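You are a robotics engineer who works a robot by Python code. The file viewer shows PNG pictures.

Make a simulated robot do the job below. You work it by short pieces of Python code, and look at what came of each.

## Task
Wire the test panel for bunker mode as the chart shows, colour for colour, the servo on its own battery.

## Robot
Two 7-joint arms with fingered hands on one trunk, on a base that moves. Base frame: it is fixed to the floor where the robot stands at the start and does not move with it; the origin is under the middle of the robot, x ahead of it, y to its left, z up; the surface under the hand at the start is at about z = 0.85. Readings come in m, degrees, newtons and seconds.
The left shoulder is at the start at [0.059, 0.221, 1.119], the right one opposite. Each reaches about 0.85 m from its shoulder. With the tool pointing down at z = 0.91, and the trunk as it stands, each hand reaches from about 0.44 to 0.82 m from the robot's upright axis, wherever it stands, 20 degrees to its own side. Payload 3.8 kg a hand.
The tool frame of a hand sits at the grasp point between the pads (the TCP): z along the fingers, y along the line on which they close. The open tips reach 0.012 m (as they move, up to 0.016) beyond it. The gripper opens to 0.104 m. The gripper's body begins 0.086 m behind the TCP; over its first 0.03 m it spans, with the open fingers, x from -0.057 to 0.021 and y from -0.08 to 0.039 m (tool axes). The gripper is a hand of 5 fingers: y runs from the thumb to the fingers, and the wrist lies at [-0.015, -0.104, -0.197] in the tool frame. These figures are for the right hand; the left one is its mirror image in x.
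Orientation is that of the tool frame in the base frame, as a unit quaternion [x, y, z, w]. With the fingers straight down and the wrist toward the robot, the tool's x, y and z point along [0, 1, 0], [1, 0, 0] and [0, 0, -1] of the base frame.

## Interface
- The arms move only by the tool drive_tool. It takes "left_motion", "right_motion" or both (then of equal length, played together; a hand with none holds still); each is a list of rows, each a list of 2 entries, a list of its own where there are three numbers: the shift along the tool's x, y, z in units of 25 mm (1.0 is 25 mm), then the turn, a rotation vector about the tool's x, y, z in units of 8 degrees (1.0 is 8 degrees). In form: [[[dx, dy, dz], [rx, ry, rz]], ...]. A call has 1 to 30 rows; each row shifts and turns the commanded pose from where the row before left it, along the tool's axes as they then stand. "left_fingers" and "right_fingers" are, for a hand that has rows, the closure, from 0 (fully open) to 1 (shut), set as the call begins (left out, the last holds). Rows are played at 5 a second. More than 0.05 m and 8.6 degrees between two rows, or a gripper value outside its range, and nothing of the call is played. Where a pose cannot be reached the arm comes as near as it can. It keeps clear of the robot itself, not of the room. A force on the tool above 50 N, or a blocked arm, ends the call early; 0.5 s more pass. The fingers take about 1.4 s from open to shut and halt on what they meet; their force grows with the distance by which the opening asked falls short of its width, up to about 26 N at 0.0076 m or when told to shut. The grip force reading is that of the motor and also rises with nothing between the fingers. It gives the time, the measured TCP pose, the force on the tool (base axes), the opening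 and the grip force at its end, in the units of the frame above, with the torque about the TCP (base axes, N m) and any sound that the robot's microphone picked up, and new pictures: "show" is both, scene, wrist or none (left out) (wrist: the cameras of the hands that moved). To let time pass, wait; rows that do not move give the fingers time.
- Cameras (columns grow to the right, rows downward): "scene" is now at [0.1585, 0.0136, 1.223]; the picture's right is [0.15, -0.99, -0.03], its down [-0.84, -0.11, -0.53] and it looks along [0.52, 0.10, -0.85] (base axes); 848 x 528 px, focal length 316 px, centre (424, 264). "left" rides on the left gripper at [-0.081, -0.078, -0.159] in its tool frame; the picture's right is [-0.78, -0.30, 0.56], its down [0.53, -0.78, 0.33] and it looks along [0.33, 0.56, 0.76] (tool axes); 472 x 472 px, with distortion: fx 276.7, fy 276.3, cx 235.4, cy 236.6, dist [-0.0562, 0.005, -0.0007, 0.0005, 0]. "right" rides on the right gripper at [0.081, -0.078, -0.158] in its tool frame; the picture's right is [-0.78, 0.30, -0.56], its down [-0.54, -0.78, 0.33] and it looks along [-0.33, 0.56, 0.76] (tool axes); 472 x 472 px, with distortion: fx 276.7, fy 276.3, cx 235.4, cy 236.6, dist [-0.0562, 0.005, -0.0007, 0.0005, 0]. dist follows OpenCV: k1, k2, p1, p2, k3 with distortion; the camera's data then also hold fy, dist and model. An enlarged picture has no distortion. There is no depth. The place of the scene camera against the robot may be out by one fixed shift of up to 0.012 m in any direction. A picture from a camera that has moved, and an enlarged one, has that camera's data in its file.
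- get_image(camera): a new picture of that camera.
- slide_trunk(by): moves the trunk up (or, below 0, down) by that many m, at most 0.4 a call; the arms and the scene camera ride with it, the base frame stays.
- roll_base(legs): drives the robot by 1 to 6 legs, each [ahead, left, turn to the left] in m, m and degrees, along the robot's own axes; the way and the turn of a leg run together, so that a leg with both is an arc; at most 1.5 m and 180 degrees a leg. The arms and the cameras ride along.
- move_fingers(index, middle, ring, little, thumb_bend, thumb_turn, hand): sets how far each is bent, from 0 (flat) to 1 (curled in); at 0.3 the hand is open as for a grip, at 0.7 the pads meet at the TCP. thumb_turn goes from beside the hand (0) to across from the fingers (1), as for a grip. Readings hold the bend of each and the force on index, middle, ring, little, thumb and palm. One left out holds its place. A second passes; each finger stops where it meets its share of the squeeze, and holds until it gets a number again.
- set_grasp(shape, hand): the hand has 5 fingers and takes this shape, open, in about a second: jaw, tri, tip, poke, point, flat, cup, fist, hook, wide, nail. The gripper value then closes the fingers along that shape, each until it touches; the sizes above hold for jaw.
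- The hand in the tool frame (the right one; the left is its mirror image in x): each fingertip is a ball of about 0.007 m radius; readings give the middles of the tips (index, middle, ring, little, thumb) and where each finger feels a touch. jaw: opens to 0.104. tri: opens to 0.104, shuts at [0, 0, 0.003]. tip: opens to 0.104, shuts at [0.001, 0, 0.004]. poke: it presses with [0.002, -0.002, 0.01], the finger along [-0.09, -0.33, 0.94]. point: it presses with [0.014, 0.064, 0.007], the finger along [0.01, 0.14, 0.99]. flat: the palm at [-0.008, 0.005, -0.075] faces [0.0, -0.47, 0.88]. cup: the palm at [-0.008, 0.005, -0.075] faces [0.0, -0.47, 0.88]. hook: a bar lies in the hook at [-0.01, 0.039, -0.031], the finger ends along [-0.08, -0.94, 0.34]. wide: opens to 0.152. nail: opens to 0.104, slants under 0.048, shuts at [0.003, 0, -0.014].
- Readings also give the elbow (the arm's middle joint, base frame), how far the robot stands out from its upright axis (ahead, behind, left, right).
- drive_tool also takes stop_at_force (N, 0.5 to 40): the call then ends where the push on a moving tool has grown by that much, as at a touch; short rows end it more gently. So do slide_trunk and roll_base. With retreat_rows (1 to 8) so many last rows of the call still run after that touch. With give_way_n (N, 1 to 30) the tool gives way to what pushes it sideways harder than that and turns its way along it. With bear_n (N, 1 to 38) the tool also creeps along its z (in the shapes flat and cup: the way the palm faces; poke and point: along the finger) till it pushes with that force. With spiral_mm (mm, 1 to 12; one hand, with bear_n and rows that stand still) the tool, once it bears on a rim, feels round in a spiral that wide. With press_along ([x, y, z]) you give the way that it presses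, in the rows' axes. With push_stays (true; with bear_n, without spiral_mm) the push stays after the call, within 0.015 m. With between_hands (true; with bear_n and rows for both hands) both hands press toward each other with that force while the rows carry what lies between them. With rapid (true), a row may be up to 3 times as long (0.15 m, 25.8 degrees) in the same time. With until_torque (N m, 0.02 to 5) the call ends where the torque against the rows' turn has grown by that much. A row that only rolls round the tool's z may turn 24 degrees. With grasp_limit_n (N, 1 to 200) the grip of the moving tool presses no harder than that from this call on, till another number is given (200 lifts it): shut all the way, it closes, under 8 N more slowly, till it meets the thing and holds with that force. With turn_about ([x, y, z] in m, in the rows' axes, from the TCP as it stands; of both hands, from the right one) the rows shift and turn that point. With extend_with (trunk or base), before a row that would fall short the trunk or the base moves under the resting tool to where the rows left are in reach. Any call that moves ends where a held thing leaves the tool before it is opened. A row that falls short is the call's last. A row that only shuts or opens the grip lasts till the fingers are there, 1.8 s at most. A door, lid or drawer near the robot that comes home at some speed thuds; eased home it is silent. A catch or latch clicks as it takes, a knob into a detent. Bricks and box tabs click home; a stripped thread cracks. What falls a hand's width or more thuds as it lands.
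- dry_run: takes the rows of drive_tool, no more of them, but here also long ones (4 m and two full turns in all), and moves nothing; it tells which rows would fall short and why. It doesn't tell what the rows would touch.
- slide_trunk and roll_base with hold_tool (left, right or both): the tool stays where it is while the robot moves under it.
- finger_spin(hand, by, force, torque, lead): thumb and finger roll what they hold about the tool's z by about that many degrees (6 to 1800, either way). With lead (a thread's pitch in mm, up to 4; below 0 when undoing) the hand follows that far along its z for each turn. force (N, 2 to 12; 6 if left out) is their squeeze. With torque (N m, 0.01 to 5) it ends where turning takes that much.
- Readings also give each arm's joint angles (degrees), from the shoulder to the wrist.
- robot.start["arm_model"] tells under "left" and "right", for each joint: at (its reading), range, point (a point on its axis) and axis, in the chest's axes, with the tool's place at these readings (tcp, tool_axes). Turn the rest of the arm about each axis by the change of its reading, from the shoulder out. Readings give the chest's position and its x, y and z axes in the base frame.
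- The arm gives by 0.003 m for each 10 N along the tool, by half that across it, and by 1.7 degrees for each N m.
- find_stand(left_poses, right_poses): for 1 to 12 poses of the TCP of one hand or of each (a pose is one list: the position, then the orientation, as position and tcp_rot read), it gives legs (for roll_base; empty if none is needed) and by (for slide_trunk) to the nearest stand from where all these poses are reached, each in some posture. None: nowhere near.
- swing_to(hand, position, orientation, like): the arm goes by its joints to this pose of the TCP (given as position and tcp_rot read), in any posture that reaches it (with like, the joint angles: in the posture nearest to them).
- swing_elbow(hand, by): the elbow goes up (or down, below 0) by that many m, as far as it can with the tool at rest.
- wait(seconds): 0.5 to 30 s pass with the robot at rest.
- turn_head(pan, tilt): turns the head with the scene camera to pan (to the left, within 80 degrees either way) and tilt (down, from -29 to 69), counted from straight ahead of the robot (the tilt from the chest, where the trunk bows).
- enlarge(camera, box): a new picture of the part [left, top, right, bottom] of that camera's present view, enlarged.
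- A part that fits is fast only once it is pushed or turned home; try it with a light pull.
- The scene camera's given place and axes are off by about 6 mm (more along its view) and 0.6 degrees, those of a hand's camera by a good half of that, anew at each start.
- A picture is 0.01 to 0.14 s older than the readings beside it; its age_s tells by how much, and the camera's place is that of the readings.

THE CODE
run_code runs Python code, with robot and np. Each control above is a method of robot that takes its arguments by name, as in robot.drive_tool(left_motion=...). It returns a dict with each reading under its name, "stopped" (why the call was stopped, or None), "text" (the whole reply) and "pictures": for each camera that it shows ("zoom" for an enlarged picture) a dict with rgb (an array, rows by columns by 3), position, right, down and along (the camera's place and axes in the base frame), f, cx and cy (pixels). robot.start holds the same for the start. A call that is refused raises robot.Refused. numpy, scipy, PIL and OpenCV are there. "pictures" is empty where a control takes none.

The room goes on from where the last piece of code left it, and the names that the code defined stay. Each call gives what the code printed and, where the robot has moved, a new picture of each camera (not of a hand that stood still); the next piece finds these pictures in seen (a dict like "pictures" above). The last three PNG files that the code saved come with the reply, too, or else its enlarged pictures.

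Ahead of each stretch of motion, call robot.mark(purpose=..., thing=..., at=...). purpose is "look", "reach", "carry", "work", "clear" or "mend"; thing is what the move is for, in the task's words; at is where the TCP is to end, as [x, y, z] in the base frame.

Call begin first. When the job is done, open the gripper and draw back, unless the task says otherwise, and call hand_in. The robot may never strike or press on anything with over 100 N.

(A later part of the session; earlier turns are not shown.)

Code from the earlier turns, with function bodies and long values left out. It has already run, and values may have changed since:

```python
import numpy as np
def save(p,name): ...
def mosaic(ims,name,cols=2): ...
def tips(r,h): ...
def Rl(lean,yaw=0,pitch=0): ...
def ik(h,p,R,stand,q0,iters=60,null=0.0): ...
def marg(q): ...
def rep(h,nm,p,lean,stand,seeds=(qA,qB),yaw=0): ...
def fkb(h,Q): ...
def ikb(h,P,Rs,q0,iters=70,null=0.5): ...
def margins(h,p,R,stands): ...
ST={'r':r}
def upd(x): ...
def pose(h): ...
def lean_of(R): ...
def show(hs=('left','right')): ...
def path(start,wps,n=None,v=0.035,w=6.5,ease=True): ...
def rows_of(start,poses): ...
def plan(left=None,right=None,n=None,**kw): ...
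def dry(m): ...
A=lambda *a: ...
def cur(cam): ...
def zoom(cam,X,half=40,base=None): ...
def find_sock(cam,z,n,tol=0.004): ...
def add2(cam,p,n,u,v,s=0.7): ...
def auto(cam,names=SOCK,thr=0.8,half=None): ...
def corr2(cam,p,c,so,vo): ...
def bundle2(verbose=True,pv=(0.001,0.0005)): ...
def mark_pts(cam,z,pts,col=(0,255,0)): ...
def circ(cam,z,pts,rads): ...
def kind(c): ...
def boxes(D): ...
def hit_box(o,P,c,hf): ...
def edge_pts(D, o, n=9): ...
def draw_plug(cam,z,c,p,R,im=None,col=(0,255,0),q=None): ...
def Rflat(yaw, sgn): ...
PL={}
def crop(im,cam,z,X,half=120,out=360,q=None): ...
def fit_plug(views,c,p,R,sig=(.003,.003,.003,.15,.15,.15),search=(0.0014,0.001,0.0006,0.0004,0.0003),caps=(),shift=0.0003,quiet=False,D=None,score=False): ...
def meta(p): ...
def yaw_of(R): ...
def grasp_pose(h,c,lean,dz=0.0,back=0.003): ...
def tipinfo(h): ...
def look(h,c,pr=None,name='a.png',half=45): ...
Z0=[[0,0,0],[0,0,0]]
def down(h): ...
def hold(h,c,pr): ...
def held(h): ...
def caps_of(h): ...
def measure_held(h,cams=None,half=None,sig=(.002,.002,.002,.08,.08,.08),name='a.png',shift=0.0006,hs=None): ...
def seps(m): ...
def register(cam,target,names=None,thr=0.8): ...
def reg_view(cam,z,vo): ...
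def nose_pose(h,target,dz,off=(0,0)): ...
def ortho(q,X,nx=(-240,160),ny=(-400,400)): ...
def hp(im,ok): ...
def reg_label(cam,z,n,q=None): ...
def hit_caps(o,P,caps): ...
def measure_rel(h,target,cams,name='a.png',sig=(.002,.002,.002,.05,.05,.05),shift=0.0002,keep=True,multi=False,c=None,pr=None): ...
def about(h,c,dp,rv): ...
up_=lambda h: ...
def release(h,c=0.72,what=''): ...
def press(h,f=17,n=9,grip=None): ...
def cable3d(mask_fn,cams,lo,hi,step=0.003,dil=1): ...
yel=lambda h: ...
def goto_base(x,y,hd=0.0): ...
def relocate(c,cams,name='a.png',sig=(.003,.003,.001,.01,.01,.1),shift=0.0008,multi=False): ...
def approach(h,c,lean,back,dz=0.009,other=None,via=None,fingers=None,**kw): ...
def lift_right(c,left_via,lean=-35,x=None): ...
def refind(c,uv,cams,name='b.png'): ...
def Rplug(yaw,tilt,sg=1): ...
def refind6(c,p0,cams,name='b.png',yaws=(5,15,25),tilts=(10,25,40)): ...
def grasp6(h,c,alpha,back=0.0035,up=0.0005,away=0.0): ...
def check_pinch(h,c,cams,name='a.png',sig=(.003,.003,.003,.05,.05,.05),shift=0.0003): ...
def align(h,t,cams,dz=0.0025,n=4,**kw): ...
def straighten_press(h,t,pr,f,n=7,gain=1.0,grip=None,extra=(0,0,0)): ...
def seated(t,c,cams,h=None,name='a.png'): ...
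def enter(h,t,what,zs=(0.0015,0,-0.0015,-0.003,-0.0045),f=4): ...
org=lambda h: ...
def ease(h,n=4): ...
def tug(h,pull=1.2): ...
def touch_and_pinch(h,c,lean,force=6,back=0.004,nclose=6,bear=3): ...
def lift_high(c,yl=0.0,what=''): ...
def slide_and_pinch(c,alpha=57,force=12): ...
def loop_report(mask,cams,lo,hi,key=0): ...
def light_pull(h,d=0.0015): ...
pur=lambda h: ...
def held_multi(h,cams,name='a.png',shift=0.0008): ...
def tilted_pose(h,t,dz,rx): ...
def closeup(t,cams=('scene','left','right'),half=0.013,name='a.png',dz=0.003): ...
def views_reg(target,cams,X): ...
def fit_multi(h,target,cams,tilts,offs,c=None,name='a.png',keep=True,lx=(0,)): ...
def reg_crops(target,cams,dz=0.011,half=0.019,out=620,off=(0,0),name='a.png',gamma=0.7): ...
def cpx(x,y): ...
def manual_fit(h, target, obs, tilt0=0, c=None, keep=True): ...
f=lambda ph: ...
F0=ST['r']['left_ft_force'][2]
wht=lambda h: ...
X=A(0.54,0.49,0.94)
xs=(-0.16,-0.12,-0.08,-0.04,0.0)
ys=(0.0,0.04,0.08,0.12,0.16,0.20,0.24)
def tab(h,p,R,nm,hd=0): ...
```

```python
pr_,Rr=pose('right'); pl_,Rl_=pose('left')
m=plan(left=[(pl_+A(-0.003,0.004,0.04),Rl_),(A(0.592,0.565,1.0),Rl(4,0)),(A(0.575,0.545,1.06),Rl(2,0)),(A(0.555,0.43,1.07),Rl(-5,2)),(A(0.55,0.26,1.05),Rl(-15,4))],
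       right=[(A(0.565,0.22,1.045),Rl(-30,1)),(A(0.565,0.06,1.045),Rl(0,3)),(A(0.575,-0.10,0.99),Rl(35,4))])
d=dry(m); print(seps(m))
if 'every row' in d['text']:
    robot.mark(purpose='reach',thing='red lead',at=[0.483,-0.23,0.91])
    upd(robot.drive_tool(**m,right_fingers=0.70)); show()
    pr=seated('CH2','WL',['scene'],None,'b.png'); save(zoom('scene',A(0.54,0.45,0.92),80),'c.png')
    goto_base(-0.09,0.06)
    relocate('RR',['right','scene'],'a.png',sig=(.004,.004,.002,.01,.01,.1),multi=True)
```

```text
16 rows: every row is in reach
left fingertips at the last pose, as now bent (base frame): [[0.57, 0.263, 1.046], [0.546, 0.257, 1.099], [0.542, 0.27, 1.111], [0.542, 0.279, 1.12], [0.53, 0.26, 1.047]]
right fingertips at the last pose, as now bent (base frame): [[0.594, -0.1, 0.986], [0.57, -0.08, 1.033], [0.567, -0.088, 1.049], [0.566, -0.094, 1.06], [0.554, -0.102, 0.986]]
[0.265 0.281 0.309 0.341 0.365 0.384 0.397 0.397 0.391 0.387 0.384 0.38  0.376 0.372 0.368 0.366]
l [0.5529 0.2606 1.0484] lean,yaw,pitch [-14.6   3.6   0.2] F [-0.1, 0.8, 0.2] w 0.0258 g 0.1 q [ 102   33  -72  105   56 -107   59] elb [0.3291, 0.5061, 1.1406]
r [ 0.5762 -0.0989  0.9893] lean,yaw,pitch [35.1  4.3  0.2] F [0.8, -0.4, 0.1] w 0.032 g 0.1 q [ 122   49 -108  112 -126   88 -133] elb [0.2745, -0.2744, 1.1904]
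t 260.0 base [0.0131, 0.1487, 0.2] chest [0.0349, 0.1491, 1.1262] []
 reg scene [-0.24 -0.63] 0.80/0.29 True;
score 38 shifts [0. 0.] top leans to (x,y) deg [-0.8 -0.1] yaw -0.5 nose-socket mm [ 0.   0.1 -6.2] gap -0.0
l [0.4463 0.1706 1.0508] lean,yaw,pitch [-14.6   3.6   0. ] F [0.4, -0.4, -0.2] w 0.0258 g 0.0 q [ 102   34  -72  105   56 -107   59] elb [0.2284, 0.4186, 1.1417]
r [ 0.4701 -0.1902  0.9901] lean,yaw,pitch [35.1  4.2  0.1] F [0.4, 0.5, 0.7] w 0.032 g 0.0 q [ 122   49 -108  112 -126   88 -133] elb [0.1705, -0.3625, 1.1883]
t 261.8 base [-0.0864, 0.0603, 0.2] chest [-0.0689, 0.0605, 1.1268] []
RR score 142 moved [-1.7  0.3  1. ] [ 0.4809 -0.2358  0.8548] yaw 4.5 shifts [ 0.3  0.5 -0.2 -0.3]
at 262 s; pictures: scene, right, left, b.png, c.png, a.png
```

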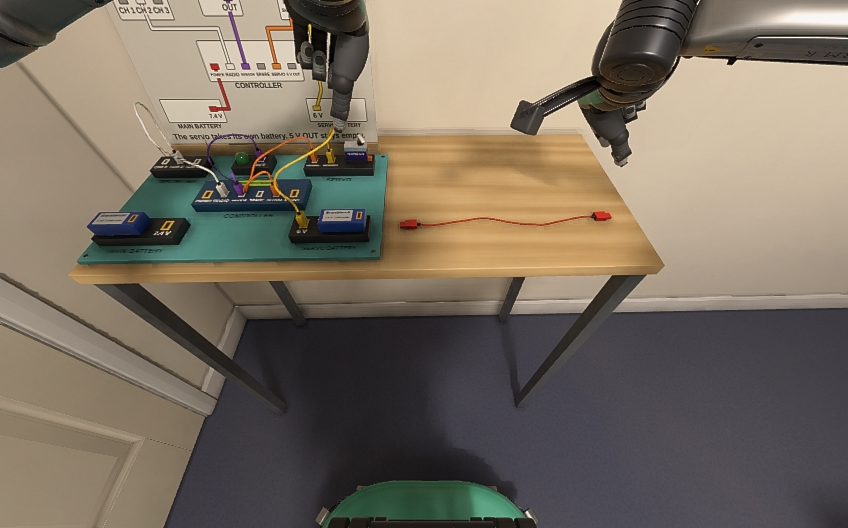

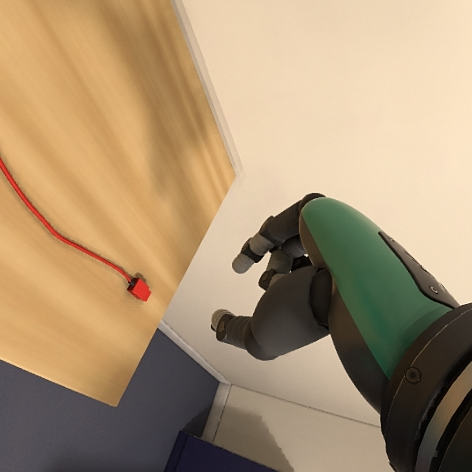

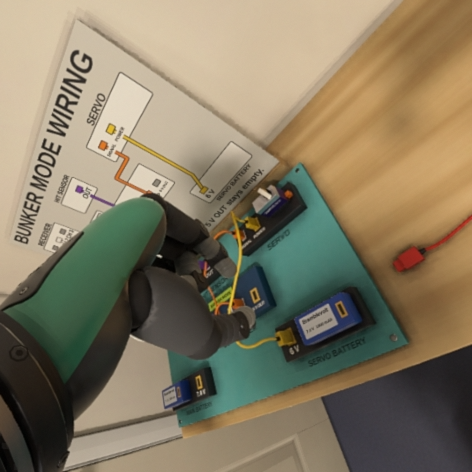

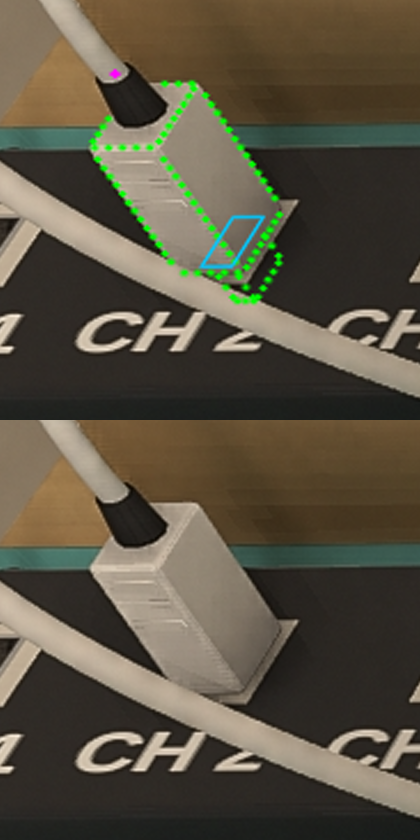

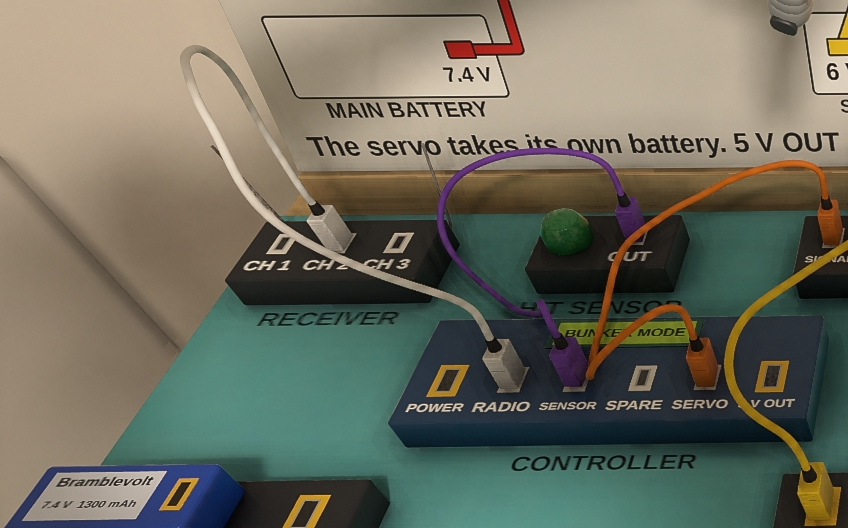

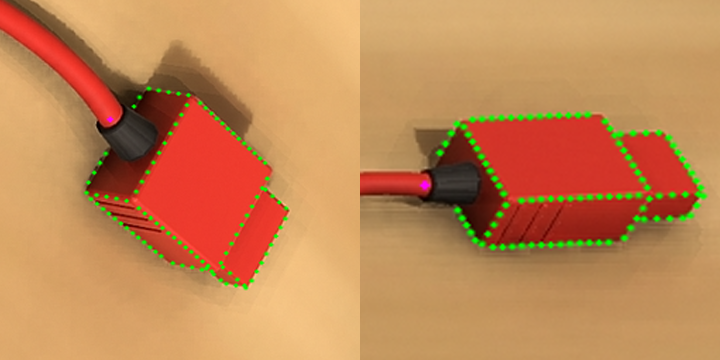

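```python
relocate('RL',['left','scene'],'b.png',sig=(.004,.004,.002,.01,.01,.1),multi=True)
robot.mark(purpose='reach',thing='red lead, right plug',at=grasp_pose('right','RR',56,0,0.002)[0].tolist())
approach('right','RR',56,0.002,dz=0.011,via=[grasp_pose('right','RR',51,0.05,0.003)],v=0.022,w=5)
```

```text
RL score 152 moved [-0.8 -0.3  0.8] [0.4601 0.0936 0.8545] yaw 4.0 shifts [-0.5 -0.1  0.3  0.1]
r [ 0.4812 -0.2292  0.8712] lean,yaw,pitch [56.   4.2  0.1] F [-1.2, 0.4, 0.6] w 0.032 g 0.1 q [ 109   40 -123  106 -149   92 -126] elb [0.2059, -0.3315, 1.1446]
t 263.7 base [-0.0861, 0.0606, 0.2] chest [-0.0679, 0.0619, 1.1269] []
err [0.0012 0.0018 0.0004]
at 264 s; pictures: scene, right, b.png, a.png
```

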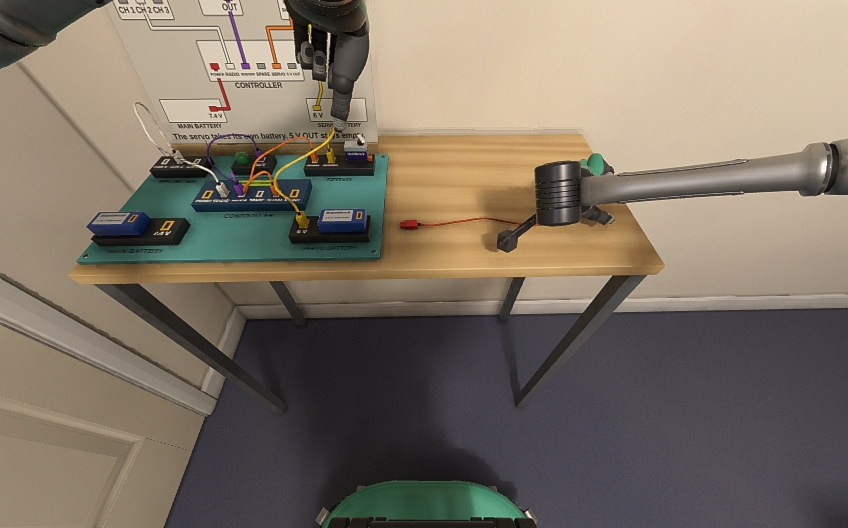

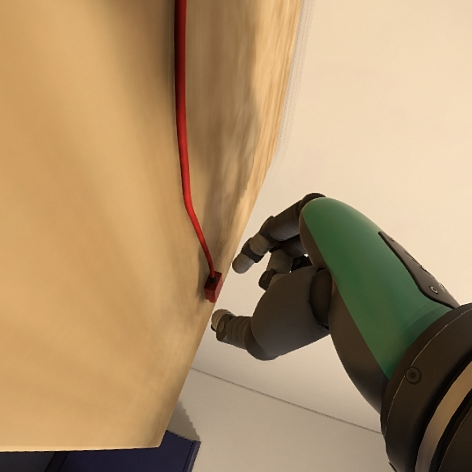

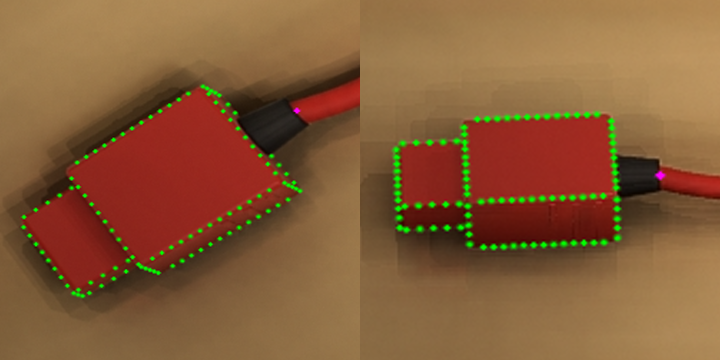

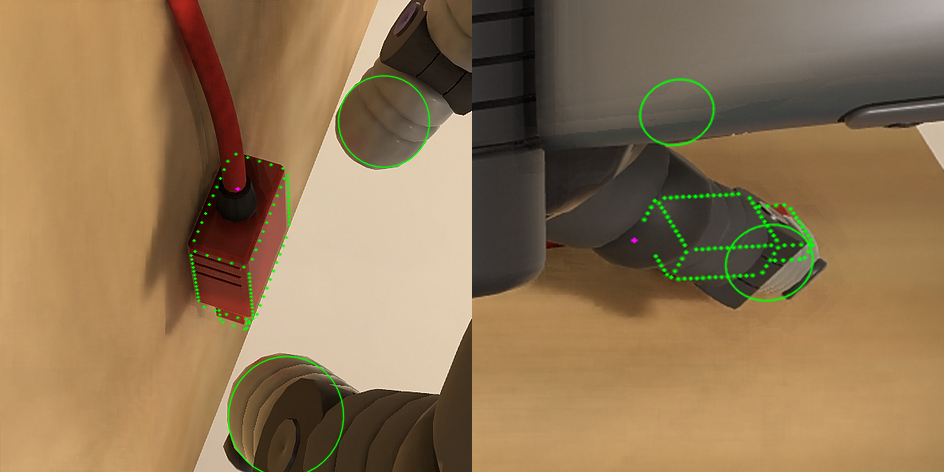

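```python
if touch_and_pinch('right','RR',56,8,0.002,nclose=7):
    PL['RR']=held('right'); check_pinch('right','RR',['right','scene'],shift=0.0008)
```

```text
STOPPED: stopped in row 5 (right hand): the force on the tool changed by as much as was asked; the commanded pose now lies on the row's line, as far along as the tool got
err [-0.0005 -0.0006 -0.0015]
right index [ 0.5024 -0.2334  0.8565] thumb [ 0.4558 -0.2371  0.8576] tool [-0.0006, 0.0227, 0.004] [-0.0013, -0.0241, 0.0034] ff [1.1, 0.0, 0.0, 0.1, 0.7, 0.0] T [-0.02, 0.01, -0.02] [('right_touch', [[0.0027, 0.0233, 0.0113], None, None, None, [0.0028, -0.0268, 0.0121]])]
r [ 0.4801 -0.231   0.8609] lean,yaw,pitch [56.1  4.8 -0.1] F [0.1, 0.7, 3.8] w 0.0064 g 8.5 q [ 108   40 -124  106 -150   91 -125] elb [0.2077, -0.3294, 1.1418]
t 267.9 base [-0.0861, 0.0606, 0.2] chest [-0.0683, 0.0621, 1.1269] []
right index [ 0.4925 -0.2333  0.8576] thumb [ 0.4665 -0.2348  0.8589] tool [0.0009, 0.0122, 0.0046] [0.0002, -0.0139, 0.0033] ff [11.2, 0.0, 0.0, 0.0, 7.8, 0.0] T [-0.03, -0.06, -0.04] [('right_touch', [[0.0011, 0.0095, 0.0071], None, None, None, [-0.0001, -0.0087, 0.0023]])]
RR fit moved [-0.1  1.2 -0.1] [-0.7  2.2 -2. ] shifts [ 0.3 -0.4  0.3  0.4] cost 4/115 score 48
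pinch in plug frame (along, across, up) mm [-0.7 -0.1  3.5]
at 268 s; pictures: scene, right, a.png
```

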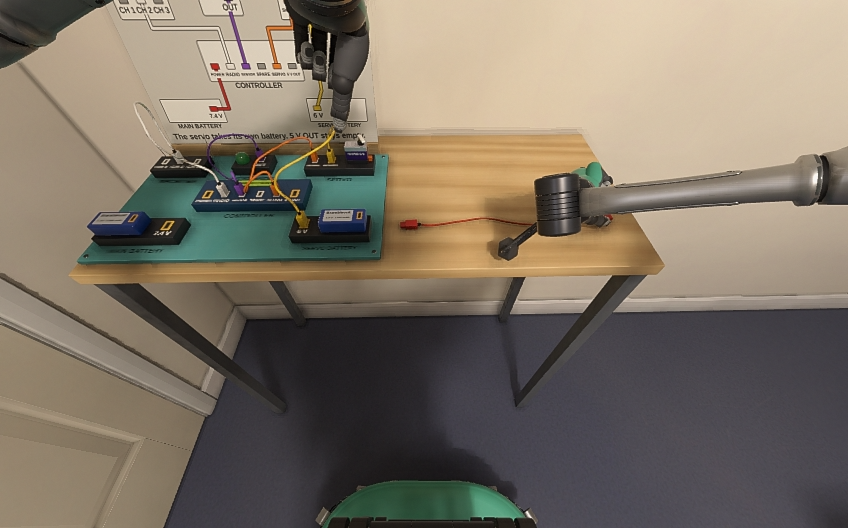

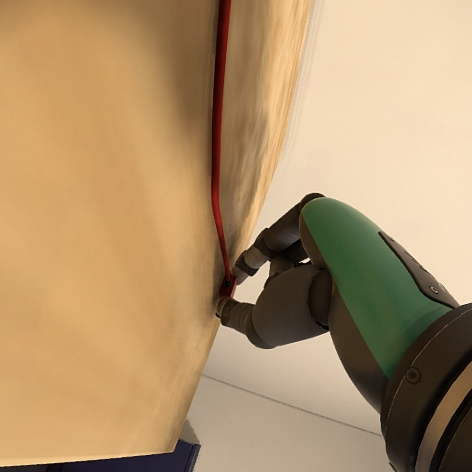

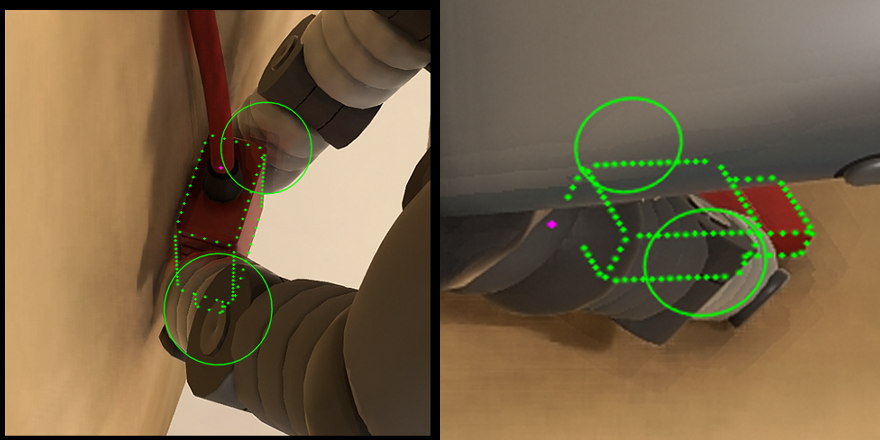

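```python
hold('right','RR',PL['RR'])
p,R=pose('right'); pl=PL['RL'][0]; d=p-pl; d[2]=0; print('span',np.linalg.norm(d)); d/=np.linalg.norm(d); y0=lean_of(R)[1]
e=pl+d*0.234; e[2]=1.02; mid=pl+d*0.290; mid[2]=0.95
robot.mark(purpose='carry',thing='red lead',at=e.tolist())
m=plan(right=[(p+A(0,0.003,0.018),Rl(50,y0)),(mid,Rl(8,y0)),(e,Rl(-35,2))],left=[(pl+A(-0.02,0.015,0.095),Rl(-28,4))]); dd=dry(m)
if 'every row' in dd['text']:
    upd(robot.drive_tool(**m,left_fingers=0.65)); show(); tipinfo('right')
    held_multi('right',['right','scene'])
    zs=zoom('scene',pl,44); zl=zoom('left',pl,40); mosaic([zl,zs],'b.png',2)
    refind6('RL',pl+A(0,0,0.004),['left','scene','right'],'c.png',yaws=(0,8),tilts=(10,25))
```

```text
span 0.3252574025066267
17 rows: every row is in reach
left fingertips at the last pose, as now bent (base frame): [[0.461, 0.112, 0.946], [0.438, 0.093, 0.996], [0.434, 0.104, 1.011], [0.433, 0.111, 1.022], [0.421, 0.109, 0.947]]
right fingertips at the last pose, as now bent (base frame): [[0.486, -0.138, 1.013], [0.473, -0.181, 1.059], [0.471, -0.199, 1.056], [0.471, -0.211, 1.054], [0.46, -0.14, 1.015]]
l [0.4398 0.1077 0.9506] lean,yaw,pitch [-27.9   4.   -0.1] F [1.3, 0.1, 0.0] w 0.0368 g 0.1 q [ 106   17  -94   98   54 -106   70] elb [0.2585, 0.3412, 1.1488]
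r [ 0.4742 -0.1406  1.0157] lean,yaw,pitch [-35.3   2.   -0. ] F [0.0, 0.5, -0.3] w 0.0087 g 3.3 q [ 112   72  -96  106  -79   46 -138] elb [0.0869, -0.43, 1.1408]
t 272.3 base [-0.0861, 0.0606, 0.2] chest [-0.0691, 0.0608, 1.1254] []
right index [ 0.4855 -0.1362  1.0119] thumb [ 0.4598 -0.1395  1.0132] tool [0.0011, 0.0114, 0.0054] [-0.0001, -0.0144, 0.003] ff [4.4, 0.0, 0.0, 0.0, 4.6, 0.1] T [-0.03, 0.01, -0.01] [('right_touch', [[0.0013, 0.0068, 0.0053], None, None, None, [0.0002, -0.0091, 0.0031]])]
score 90 shifts [-1.  -0.7  1.   0.2] plug [ 0.4731 -0.1344  1.0142] axis [ 0.0168 -0.0591 -0.9981] wide [0.998  0.0622 0.0132] index [ 2.6 12.2  2.4] thumb [  1.1 -13.6   4.2]
RL score 191 [0.4599 0.0916 0.8595] yaw 1.5 tilt 25.9 roll -0.3 shifts [ 1.1 -0.9  0.9 -0.1 -1.8 -0.7]
at 273 s; pictures: scene, right, left, a.png, b.png, c.png
```

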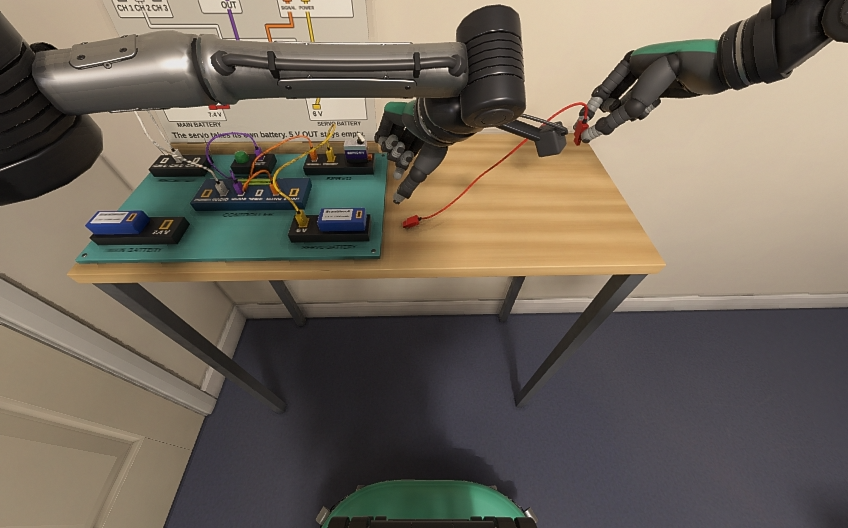

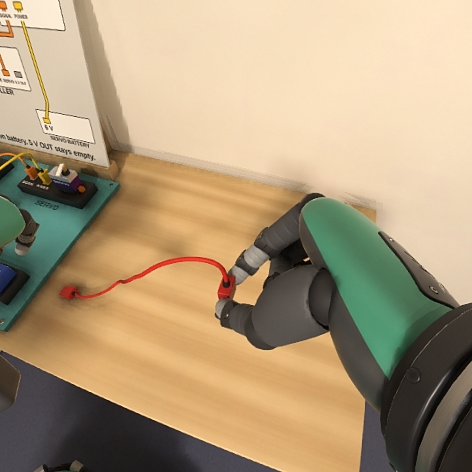

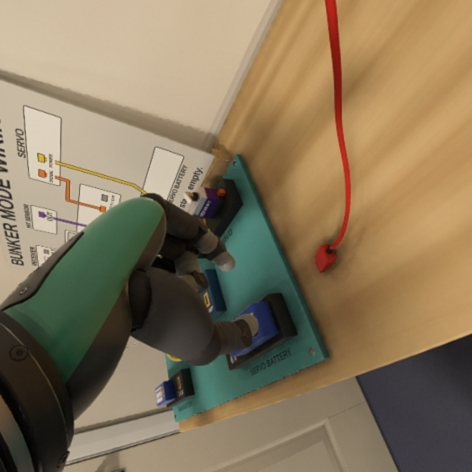

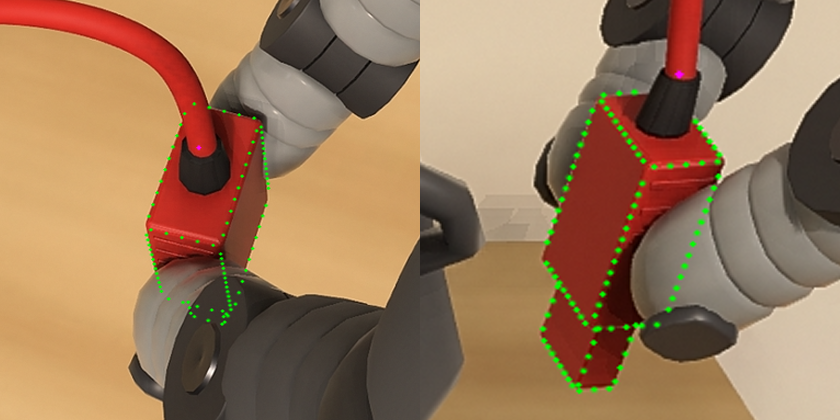

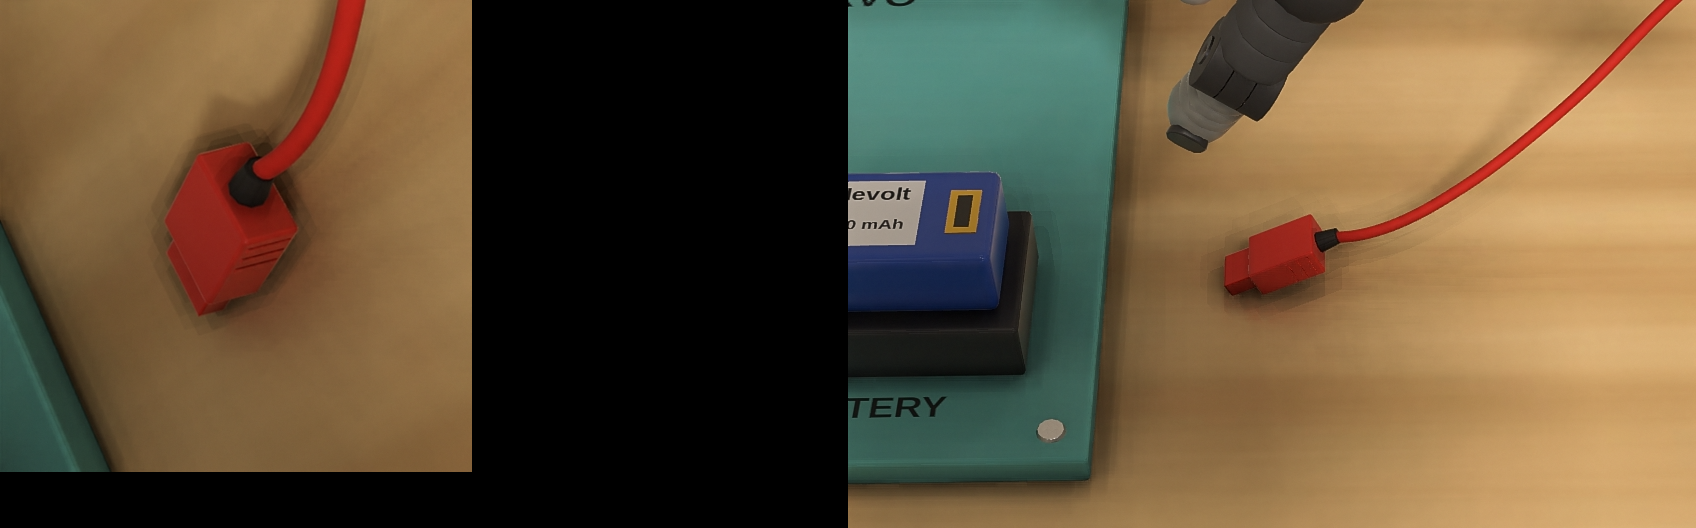

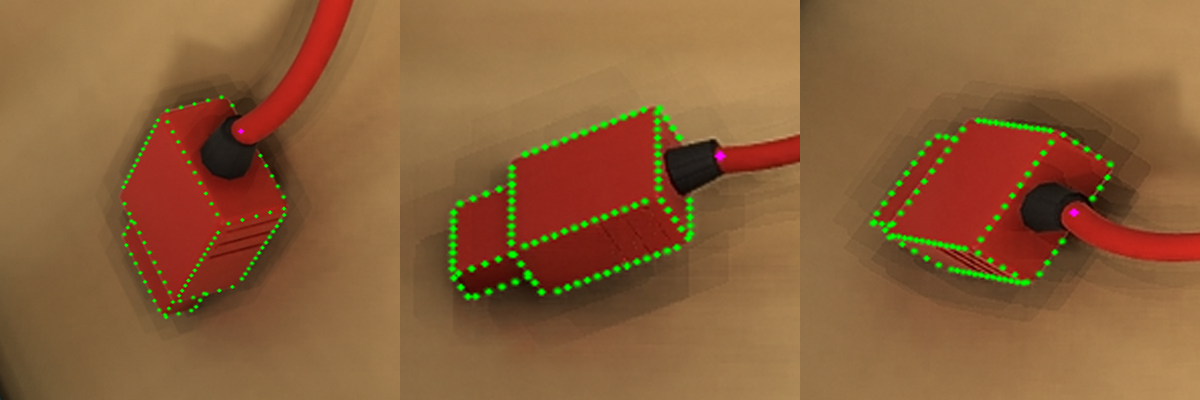

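```python
g=grasp6('left','RL',57,away=0.006); print(g[0],lean_of(g[1]))
m=plan(left=[(g[0]+A(-0.003,0,0.028),g[1]),g],n=8); d=dry(m)
if 'every row' in d['text']:
    robot.mark(purpose='reach',thing='red lead, left plug',at=grasp6('left','RL',57)[0].tolist())
    upd(robot.drive_tool(**m)); show(); print('err',pose('left')[0]-g[0])
    check_pinch('left','RL',['left','scene'])
```

```text
[0.4609 0.084  0.8698] [-31.1   1.7  -0.3]
8 rows: every row is in reach
left fingertips at the last pose, as now bent (base frame): [[0.488, 0.088, 0.866], [0.458, 0.067, 0.914], [0.455, 0.078, 0.93], [0.454, 0.084, 0.941], [0.436, 0.086, 0.867]]
l [0.4618 0.0839 0.868 ] lean,yaw,pitch [-31.2   1.8  -0.2] F [-0.4, 0.1, -0.1] w 0.0368 g 0.1 q [  99    9 -102   87   48  -99   70] elb [0.2605, 0.299, 1.1129]
r [ 0.4741 -0.1404  1.0157] lean,yaw,pitch [-35.1   2.1   0. ] F [0.4, -0.2, -0.3] w 0.0087 g 3.7 q [ 112   72  -96  106  -79   46 -138] elb [0.0866, -0.4296, 1.142]
t 274.6 base [-0.0861, 0.0606, 0.2] chest [-0.0682, 0.061, 1.1273] []
err [ 0.0009 -0.0001 -0.0018]
RL fit moved [ 0.7 -1.9 -0.8] [6.5 0.2 0.1] shifts [-0.9 -0.5  0.1  1. ] cost 20/191 score 80
pinch in plug frame (along, across, up) mm [-5.7 -0.9  5. ]
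at 275 s; pictures: scene, left, a.png
```

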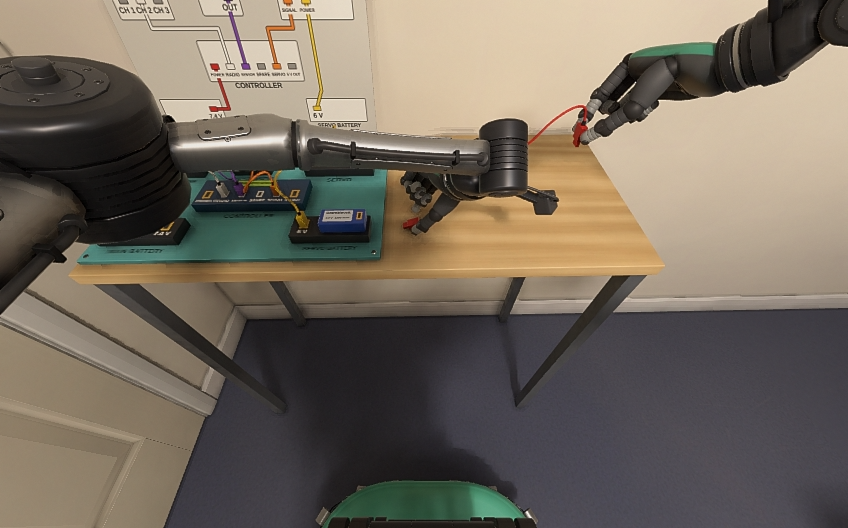

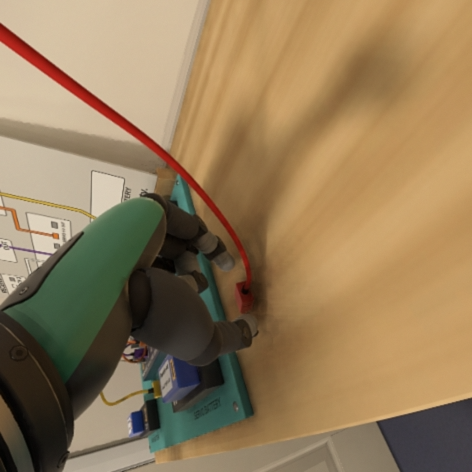

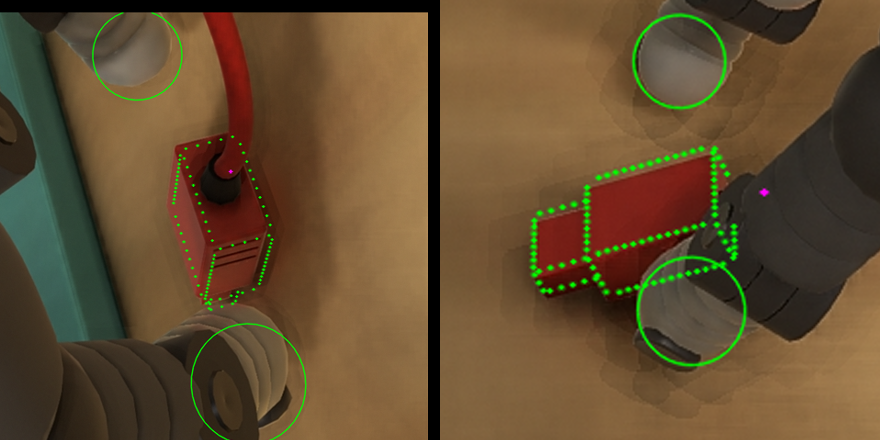

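```python
refind6('RL',A(0.4602,0.0916,0.8592),['left','scene'],'b.png',yaws=(0,2,4),tilts=(22,26,29))
t=tips(ST['r'],'left'); print(np.round(PL['RL'][1].T@((t[0]+t[4])/2-PL['RL'][0])*1000,1))
```

```text
RL score 106 [0.4605 0.0896 0.8586] yaw 1.4 tilt 19.2 roll -0.3 shifts [-1.  -0.6  0.   1. ]
[-5.6 -1.   5. ]
at 275 s; pictures: b.png
```

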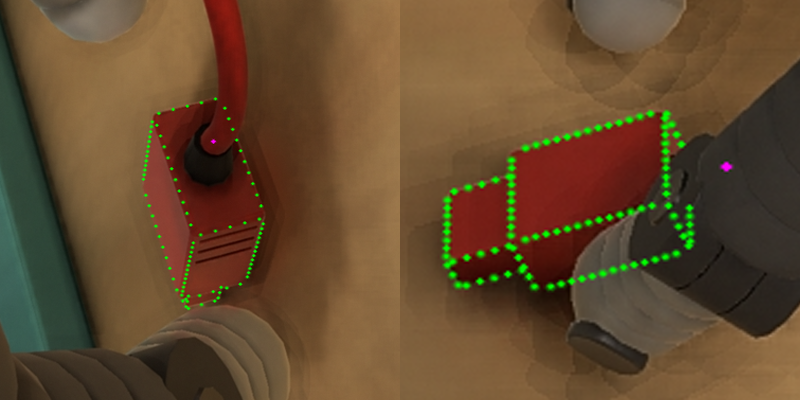

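```python
ok=slide_and_pinch('RL',56,14); print(ok); tipinfo('right')
```

```text
err [-0.0002  0.0011 -0.0002]
left index [0.4872 0.0886 0.8614] thumb [0.4351 0.086  0.8614] tool [0.0007, 0.026, 0.0039] [0.0001, -0.0262, 0.003] ff [0.0, 0.0, 0.0, 0.0, 0.0, 0.0] T [0.01, 0.02, -0.01] []
RL fit moved [-0.1 -0.  -1.1] [ 1.  -0.3  0.2] shifts [-0.3 -0.3 -0.1  0.4] cost 9/196 score 111
pinch in plug frame (along, across, up) mm [-3.4 -0.7  2.9]
None
right index [ 0.4854 -0.1363  1.0118] thumb [ 0.4597 -0.1396  1.0131] tool [0.0011, 0.0114, 0.0054] [-0.0001, -0.0144, 0.003] ff [4.5, 0.1, 0.0, 0.1, 4.6, 0.1] T [0.0, 0.01, -0.04] [('right_touch', [[0.0008, 0.0069, 0.0059], None, None, None, [-0.0004, -0.0085, 0.003]])]
at 276 s; pictures: scene, left, b.png
```

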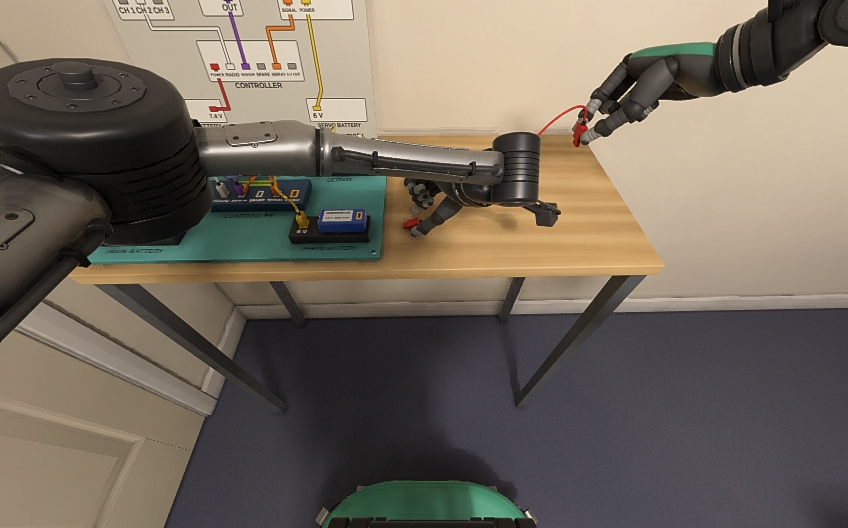

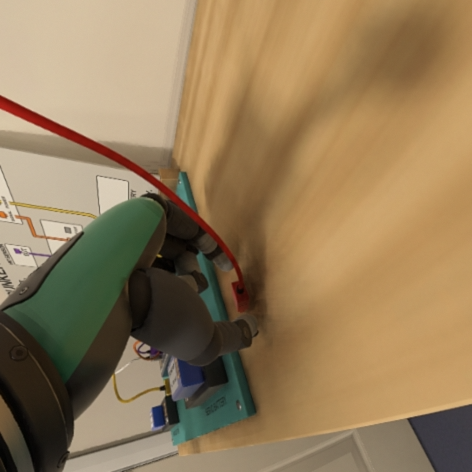

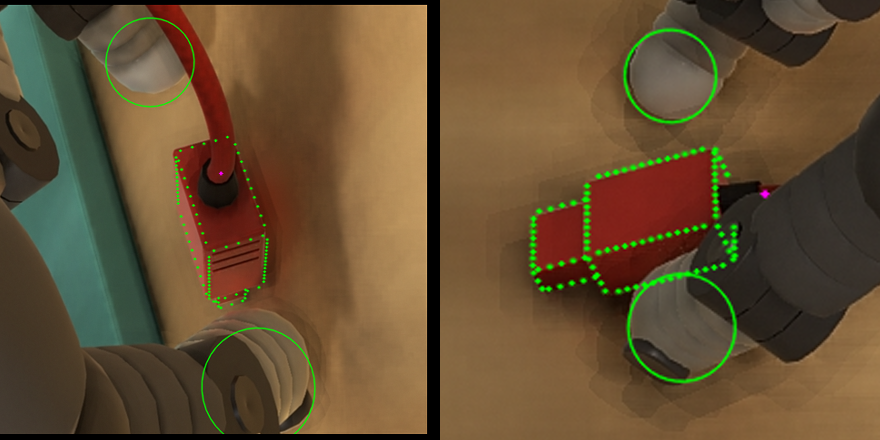

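```python
p,R=pose('left'); Rp=PL['RL'][1]; dp=Rp@A(-0.0013,0.0005,-0.0017); print(dp)
upd(robot.drive_tool(left_motion=rows_of((p,R),[(p+dp,R)])+[Z0]*4,left_fingers=1.0,grasp_limit_n=14)); show(['left']); tipinfo('left')
check_pinch('left','RL',['left','scene'],sig=(.003,.003,.003,.1,.1,.1),shift=0.0006); hold('left','RL',PL['RL'])
```

```text
[-0.0004 -0.0018 -0.0012]
l [0.4612 0.0835 0.8636] lean,yaw,pitch [-36.5   1.7  -0.3] F [1.3, 0.1, -0.2] w 0.0121 g 13.7 q [  99    5 -104   83   47 -101   68] elb [0.2653, 0.2781, 1.1079]
t 277.1 base [-0.0861, 0.0606, 0.2] chest [-0.068, 0.061, 1.1273] []
left index [0.4724 0.0855 0.8605] thumb [0.4457 0.0852 0.8614] tool [-0.0005, 0.0112, 0.0035] [0.0005, -0.0155, 0.003] ff [6.6, 0.0, 0.0, 0.0, 6.5, 0.0] T [-0.04, -0.04, 0.02] [('left_touch', [[-0.0011, 0.0059, 0.0046], None, None, None, [0.0004, -0.0088, 0.0034]])]
RL fit moved [ 1.2 -0.4 -0.5] [-4.2  2.3 -3. ] shifts [-0.  -0.2 -0.1  0.1] cost 3/116 score 56
pinch in plug frame (along, across, up) mm [-5.   2.7  2.1]
at 277 s; pictures: scene, left, a.png
```

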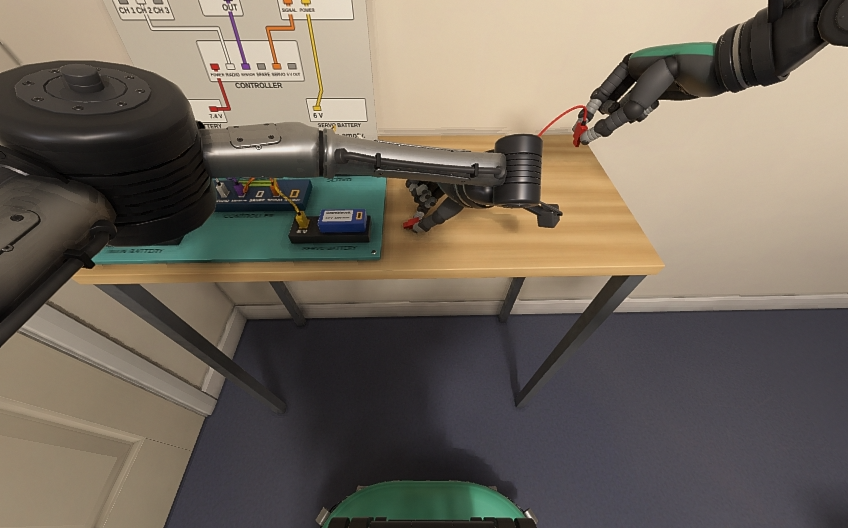

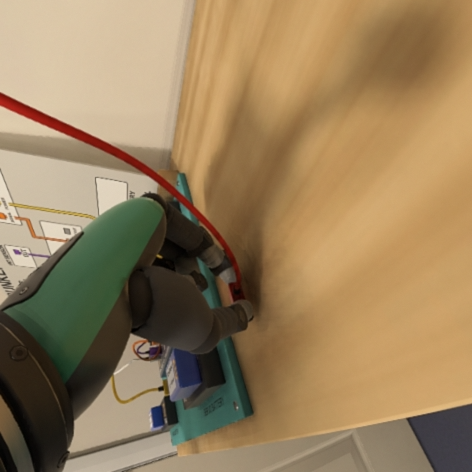

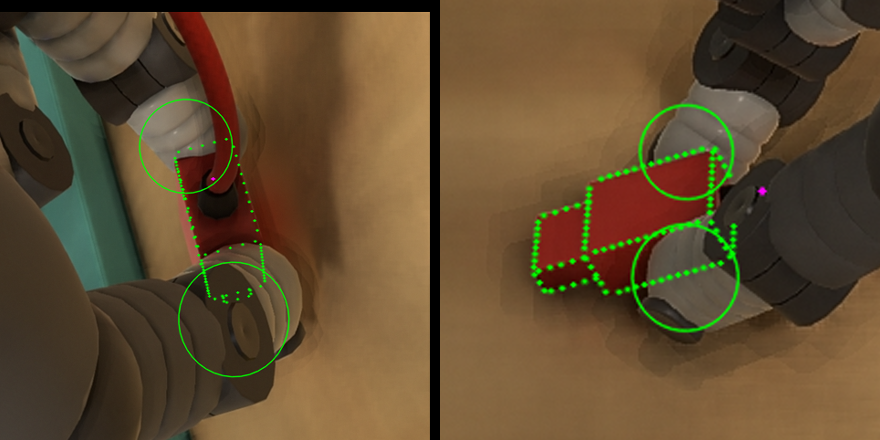

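```python
m=plan(left=[(A(0.46,0.072,0.91),Rl(-27,1)),(A(0.46,0.085,1.01),Rl(0,-2)),(A(0.462,0.19,1.045),Rl(22,-5)),(A(0.466,0.327,1.04),Rl(34,-7))],
       right=[(A(0.472,-0.128,1.018),Rl(-35,1)),(A(0.46,-0.105,1.035),Rl(-36,-2)),(A(0.445,0.015,1.05),Rl(-37,-5)),(A(0.433,0.16,1.05),Rl(-38,-7))]); d=dry(m); sp=seps(m); print(sp)
if 'every row' in d['text']:
    robot.mark(purpose='carry',thing='red lead to POWER and 7.4 V',at=[0.509,0.456,0.912])
    upd(robot.drive_tool(**m)); show(); print(ST['r']['stands out'])
    if ST['r']['stands out'][2]<0.60:
        goto_base(-0.07,0.17,8.0); print(ST['r']['stands out'])
        held_multi('right',['right','scene','left'],'a.png'); held_multi('left',['left','scene','right'],'b.png')
        print(lean_of(nose_pose('right','V74',0)[1]),lean_of(nose_pose('left','POWER',0)[1]))
```

```text
15 rows: every row is in reach
left fingertips at the last pose, as now bent (base frame): [[0.477, 0.321, 1.04], [0.467, 0.361, 1.079], [0.466, 0.379, 1.076], [0.467, 0.392, 1.075], [0.452, 0.326, 1.04]]
right fingertips at the last pose, as now bent (base frame): [[0.445, 0.162, 1.048], [0.425, 0.119, 1.089], [0.421, 0.103, 1.085], [0.417, 0.091, 1.083], [0.418, 0.163, 1.049]]
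[0.251 0.224 0.199 0.169 0.141 0.115 0.094 0.089 0.1   0.114 0.124 0.135 0.147 0.156 0.161]
l [0.4669 0.3248 1.0424] lean,yaw,pitch [33.5 -7.2  0.1] F [0.1, -1.1, -0.4] w 0.01 g 13.9 q [ 86  74 -61  98 106 -61  25] elb [0.0774, 0.5542, 1.1079]
r [0.4345 0.1588 1.0513] lean,yaw,pitch [-37.8  -6.9  -0.3] F [-0.4, -0.4, 0.0] w 0.0088 g 3.6 q [ 118   30  -95  110 -117   57  -66] elb [0.2281, -0.2789, 1.1969]
t 280.8 base [-0.0861, 0.0606, 0.2] chest [-0.0679, 0.0611, 1.127] []
[0.606, 0.388, 0.562, 0.397]
l [0.4363 0.5095 1.0416] lean,yaw,pitch [33.7  0.6  0. ] F [-0.4, 0.0, -0.7] w 0.01 g 14.3 q [ 86  74 -61  98 106 -61  25] elb [0.017, 0.6825, 1.1071]
r [0.4241 0.341  1.0512] lean,yaw,pitch [-37.7   0.9  -0.2] F [-0.8, 0.1, 0.0] w 0.0088 g 3.7 q [ 118   30  -95  110 -117   57  -66] elb [0.2798, -0.124, 1.1984]
t 282.4 base [-0.0838, 0.1706, 7.4] chest [-0.0607, 0.175, 1.1267] []
[0.606, 0.377, 0.564, 0.395]
score 81 shifts [ 0.5 -0.7  0.4 -0.7 -0.3  1.2] plug [0.4249 0.344  1.048 ] axis [-0.0013  0.0476 -0.9989] wide [0.999  0.0442 0.0008] index [ 0.4 10.6 -0.9] thumb [ -0.8 -15.3   0.7]
score 112 shifts [-1.  -0.2  0.5  0.4  0.2  0.1] plug [0.437  0.5051 1.0342] axis [ 0.1421  0.0146 -0.9898] wide [-0.9585  0.2519 -0.1338] index [ -4.2 -10.6   1.3] thumb [-4.9 14.   0.7]
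[-35.   -0.2  -0.3] [34.5 16.4  8.2]
at 283 s; pictures: scene, right, left, a.png, b.png
```

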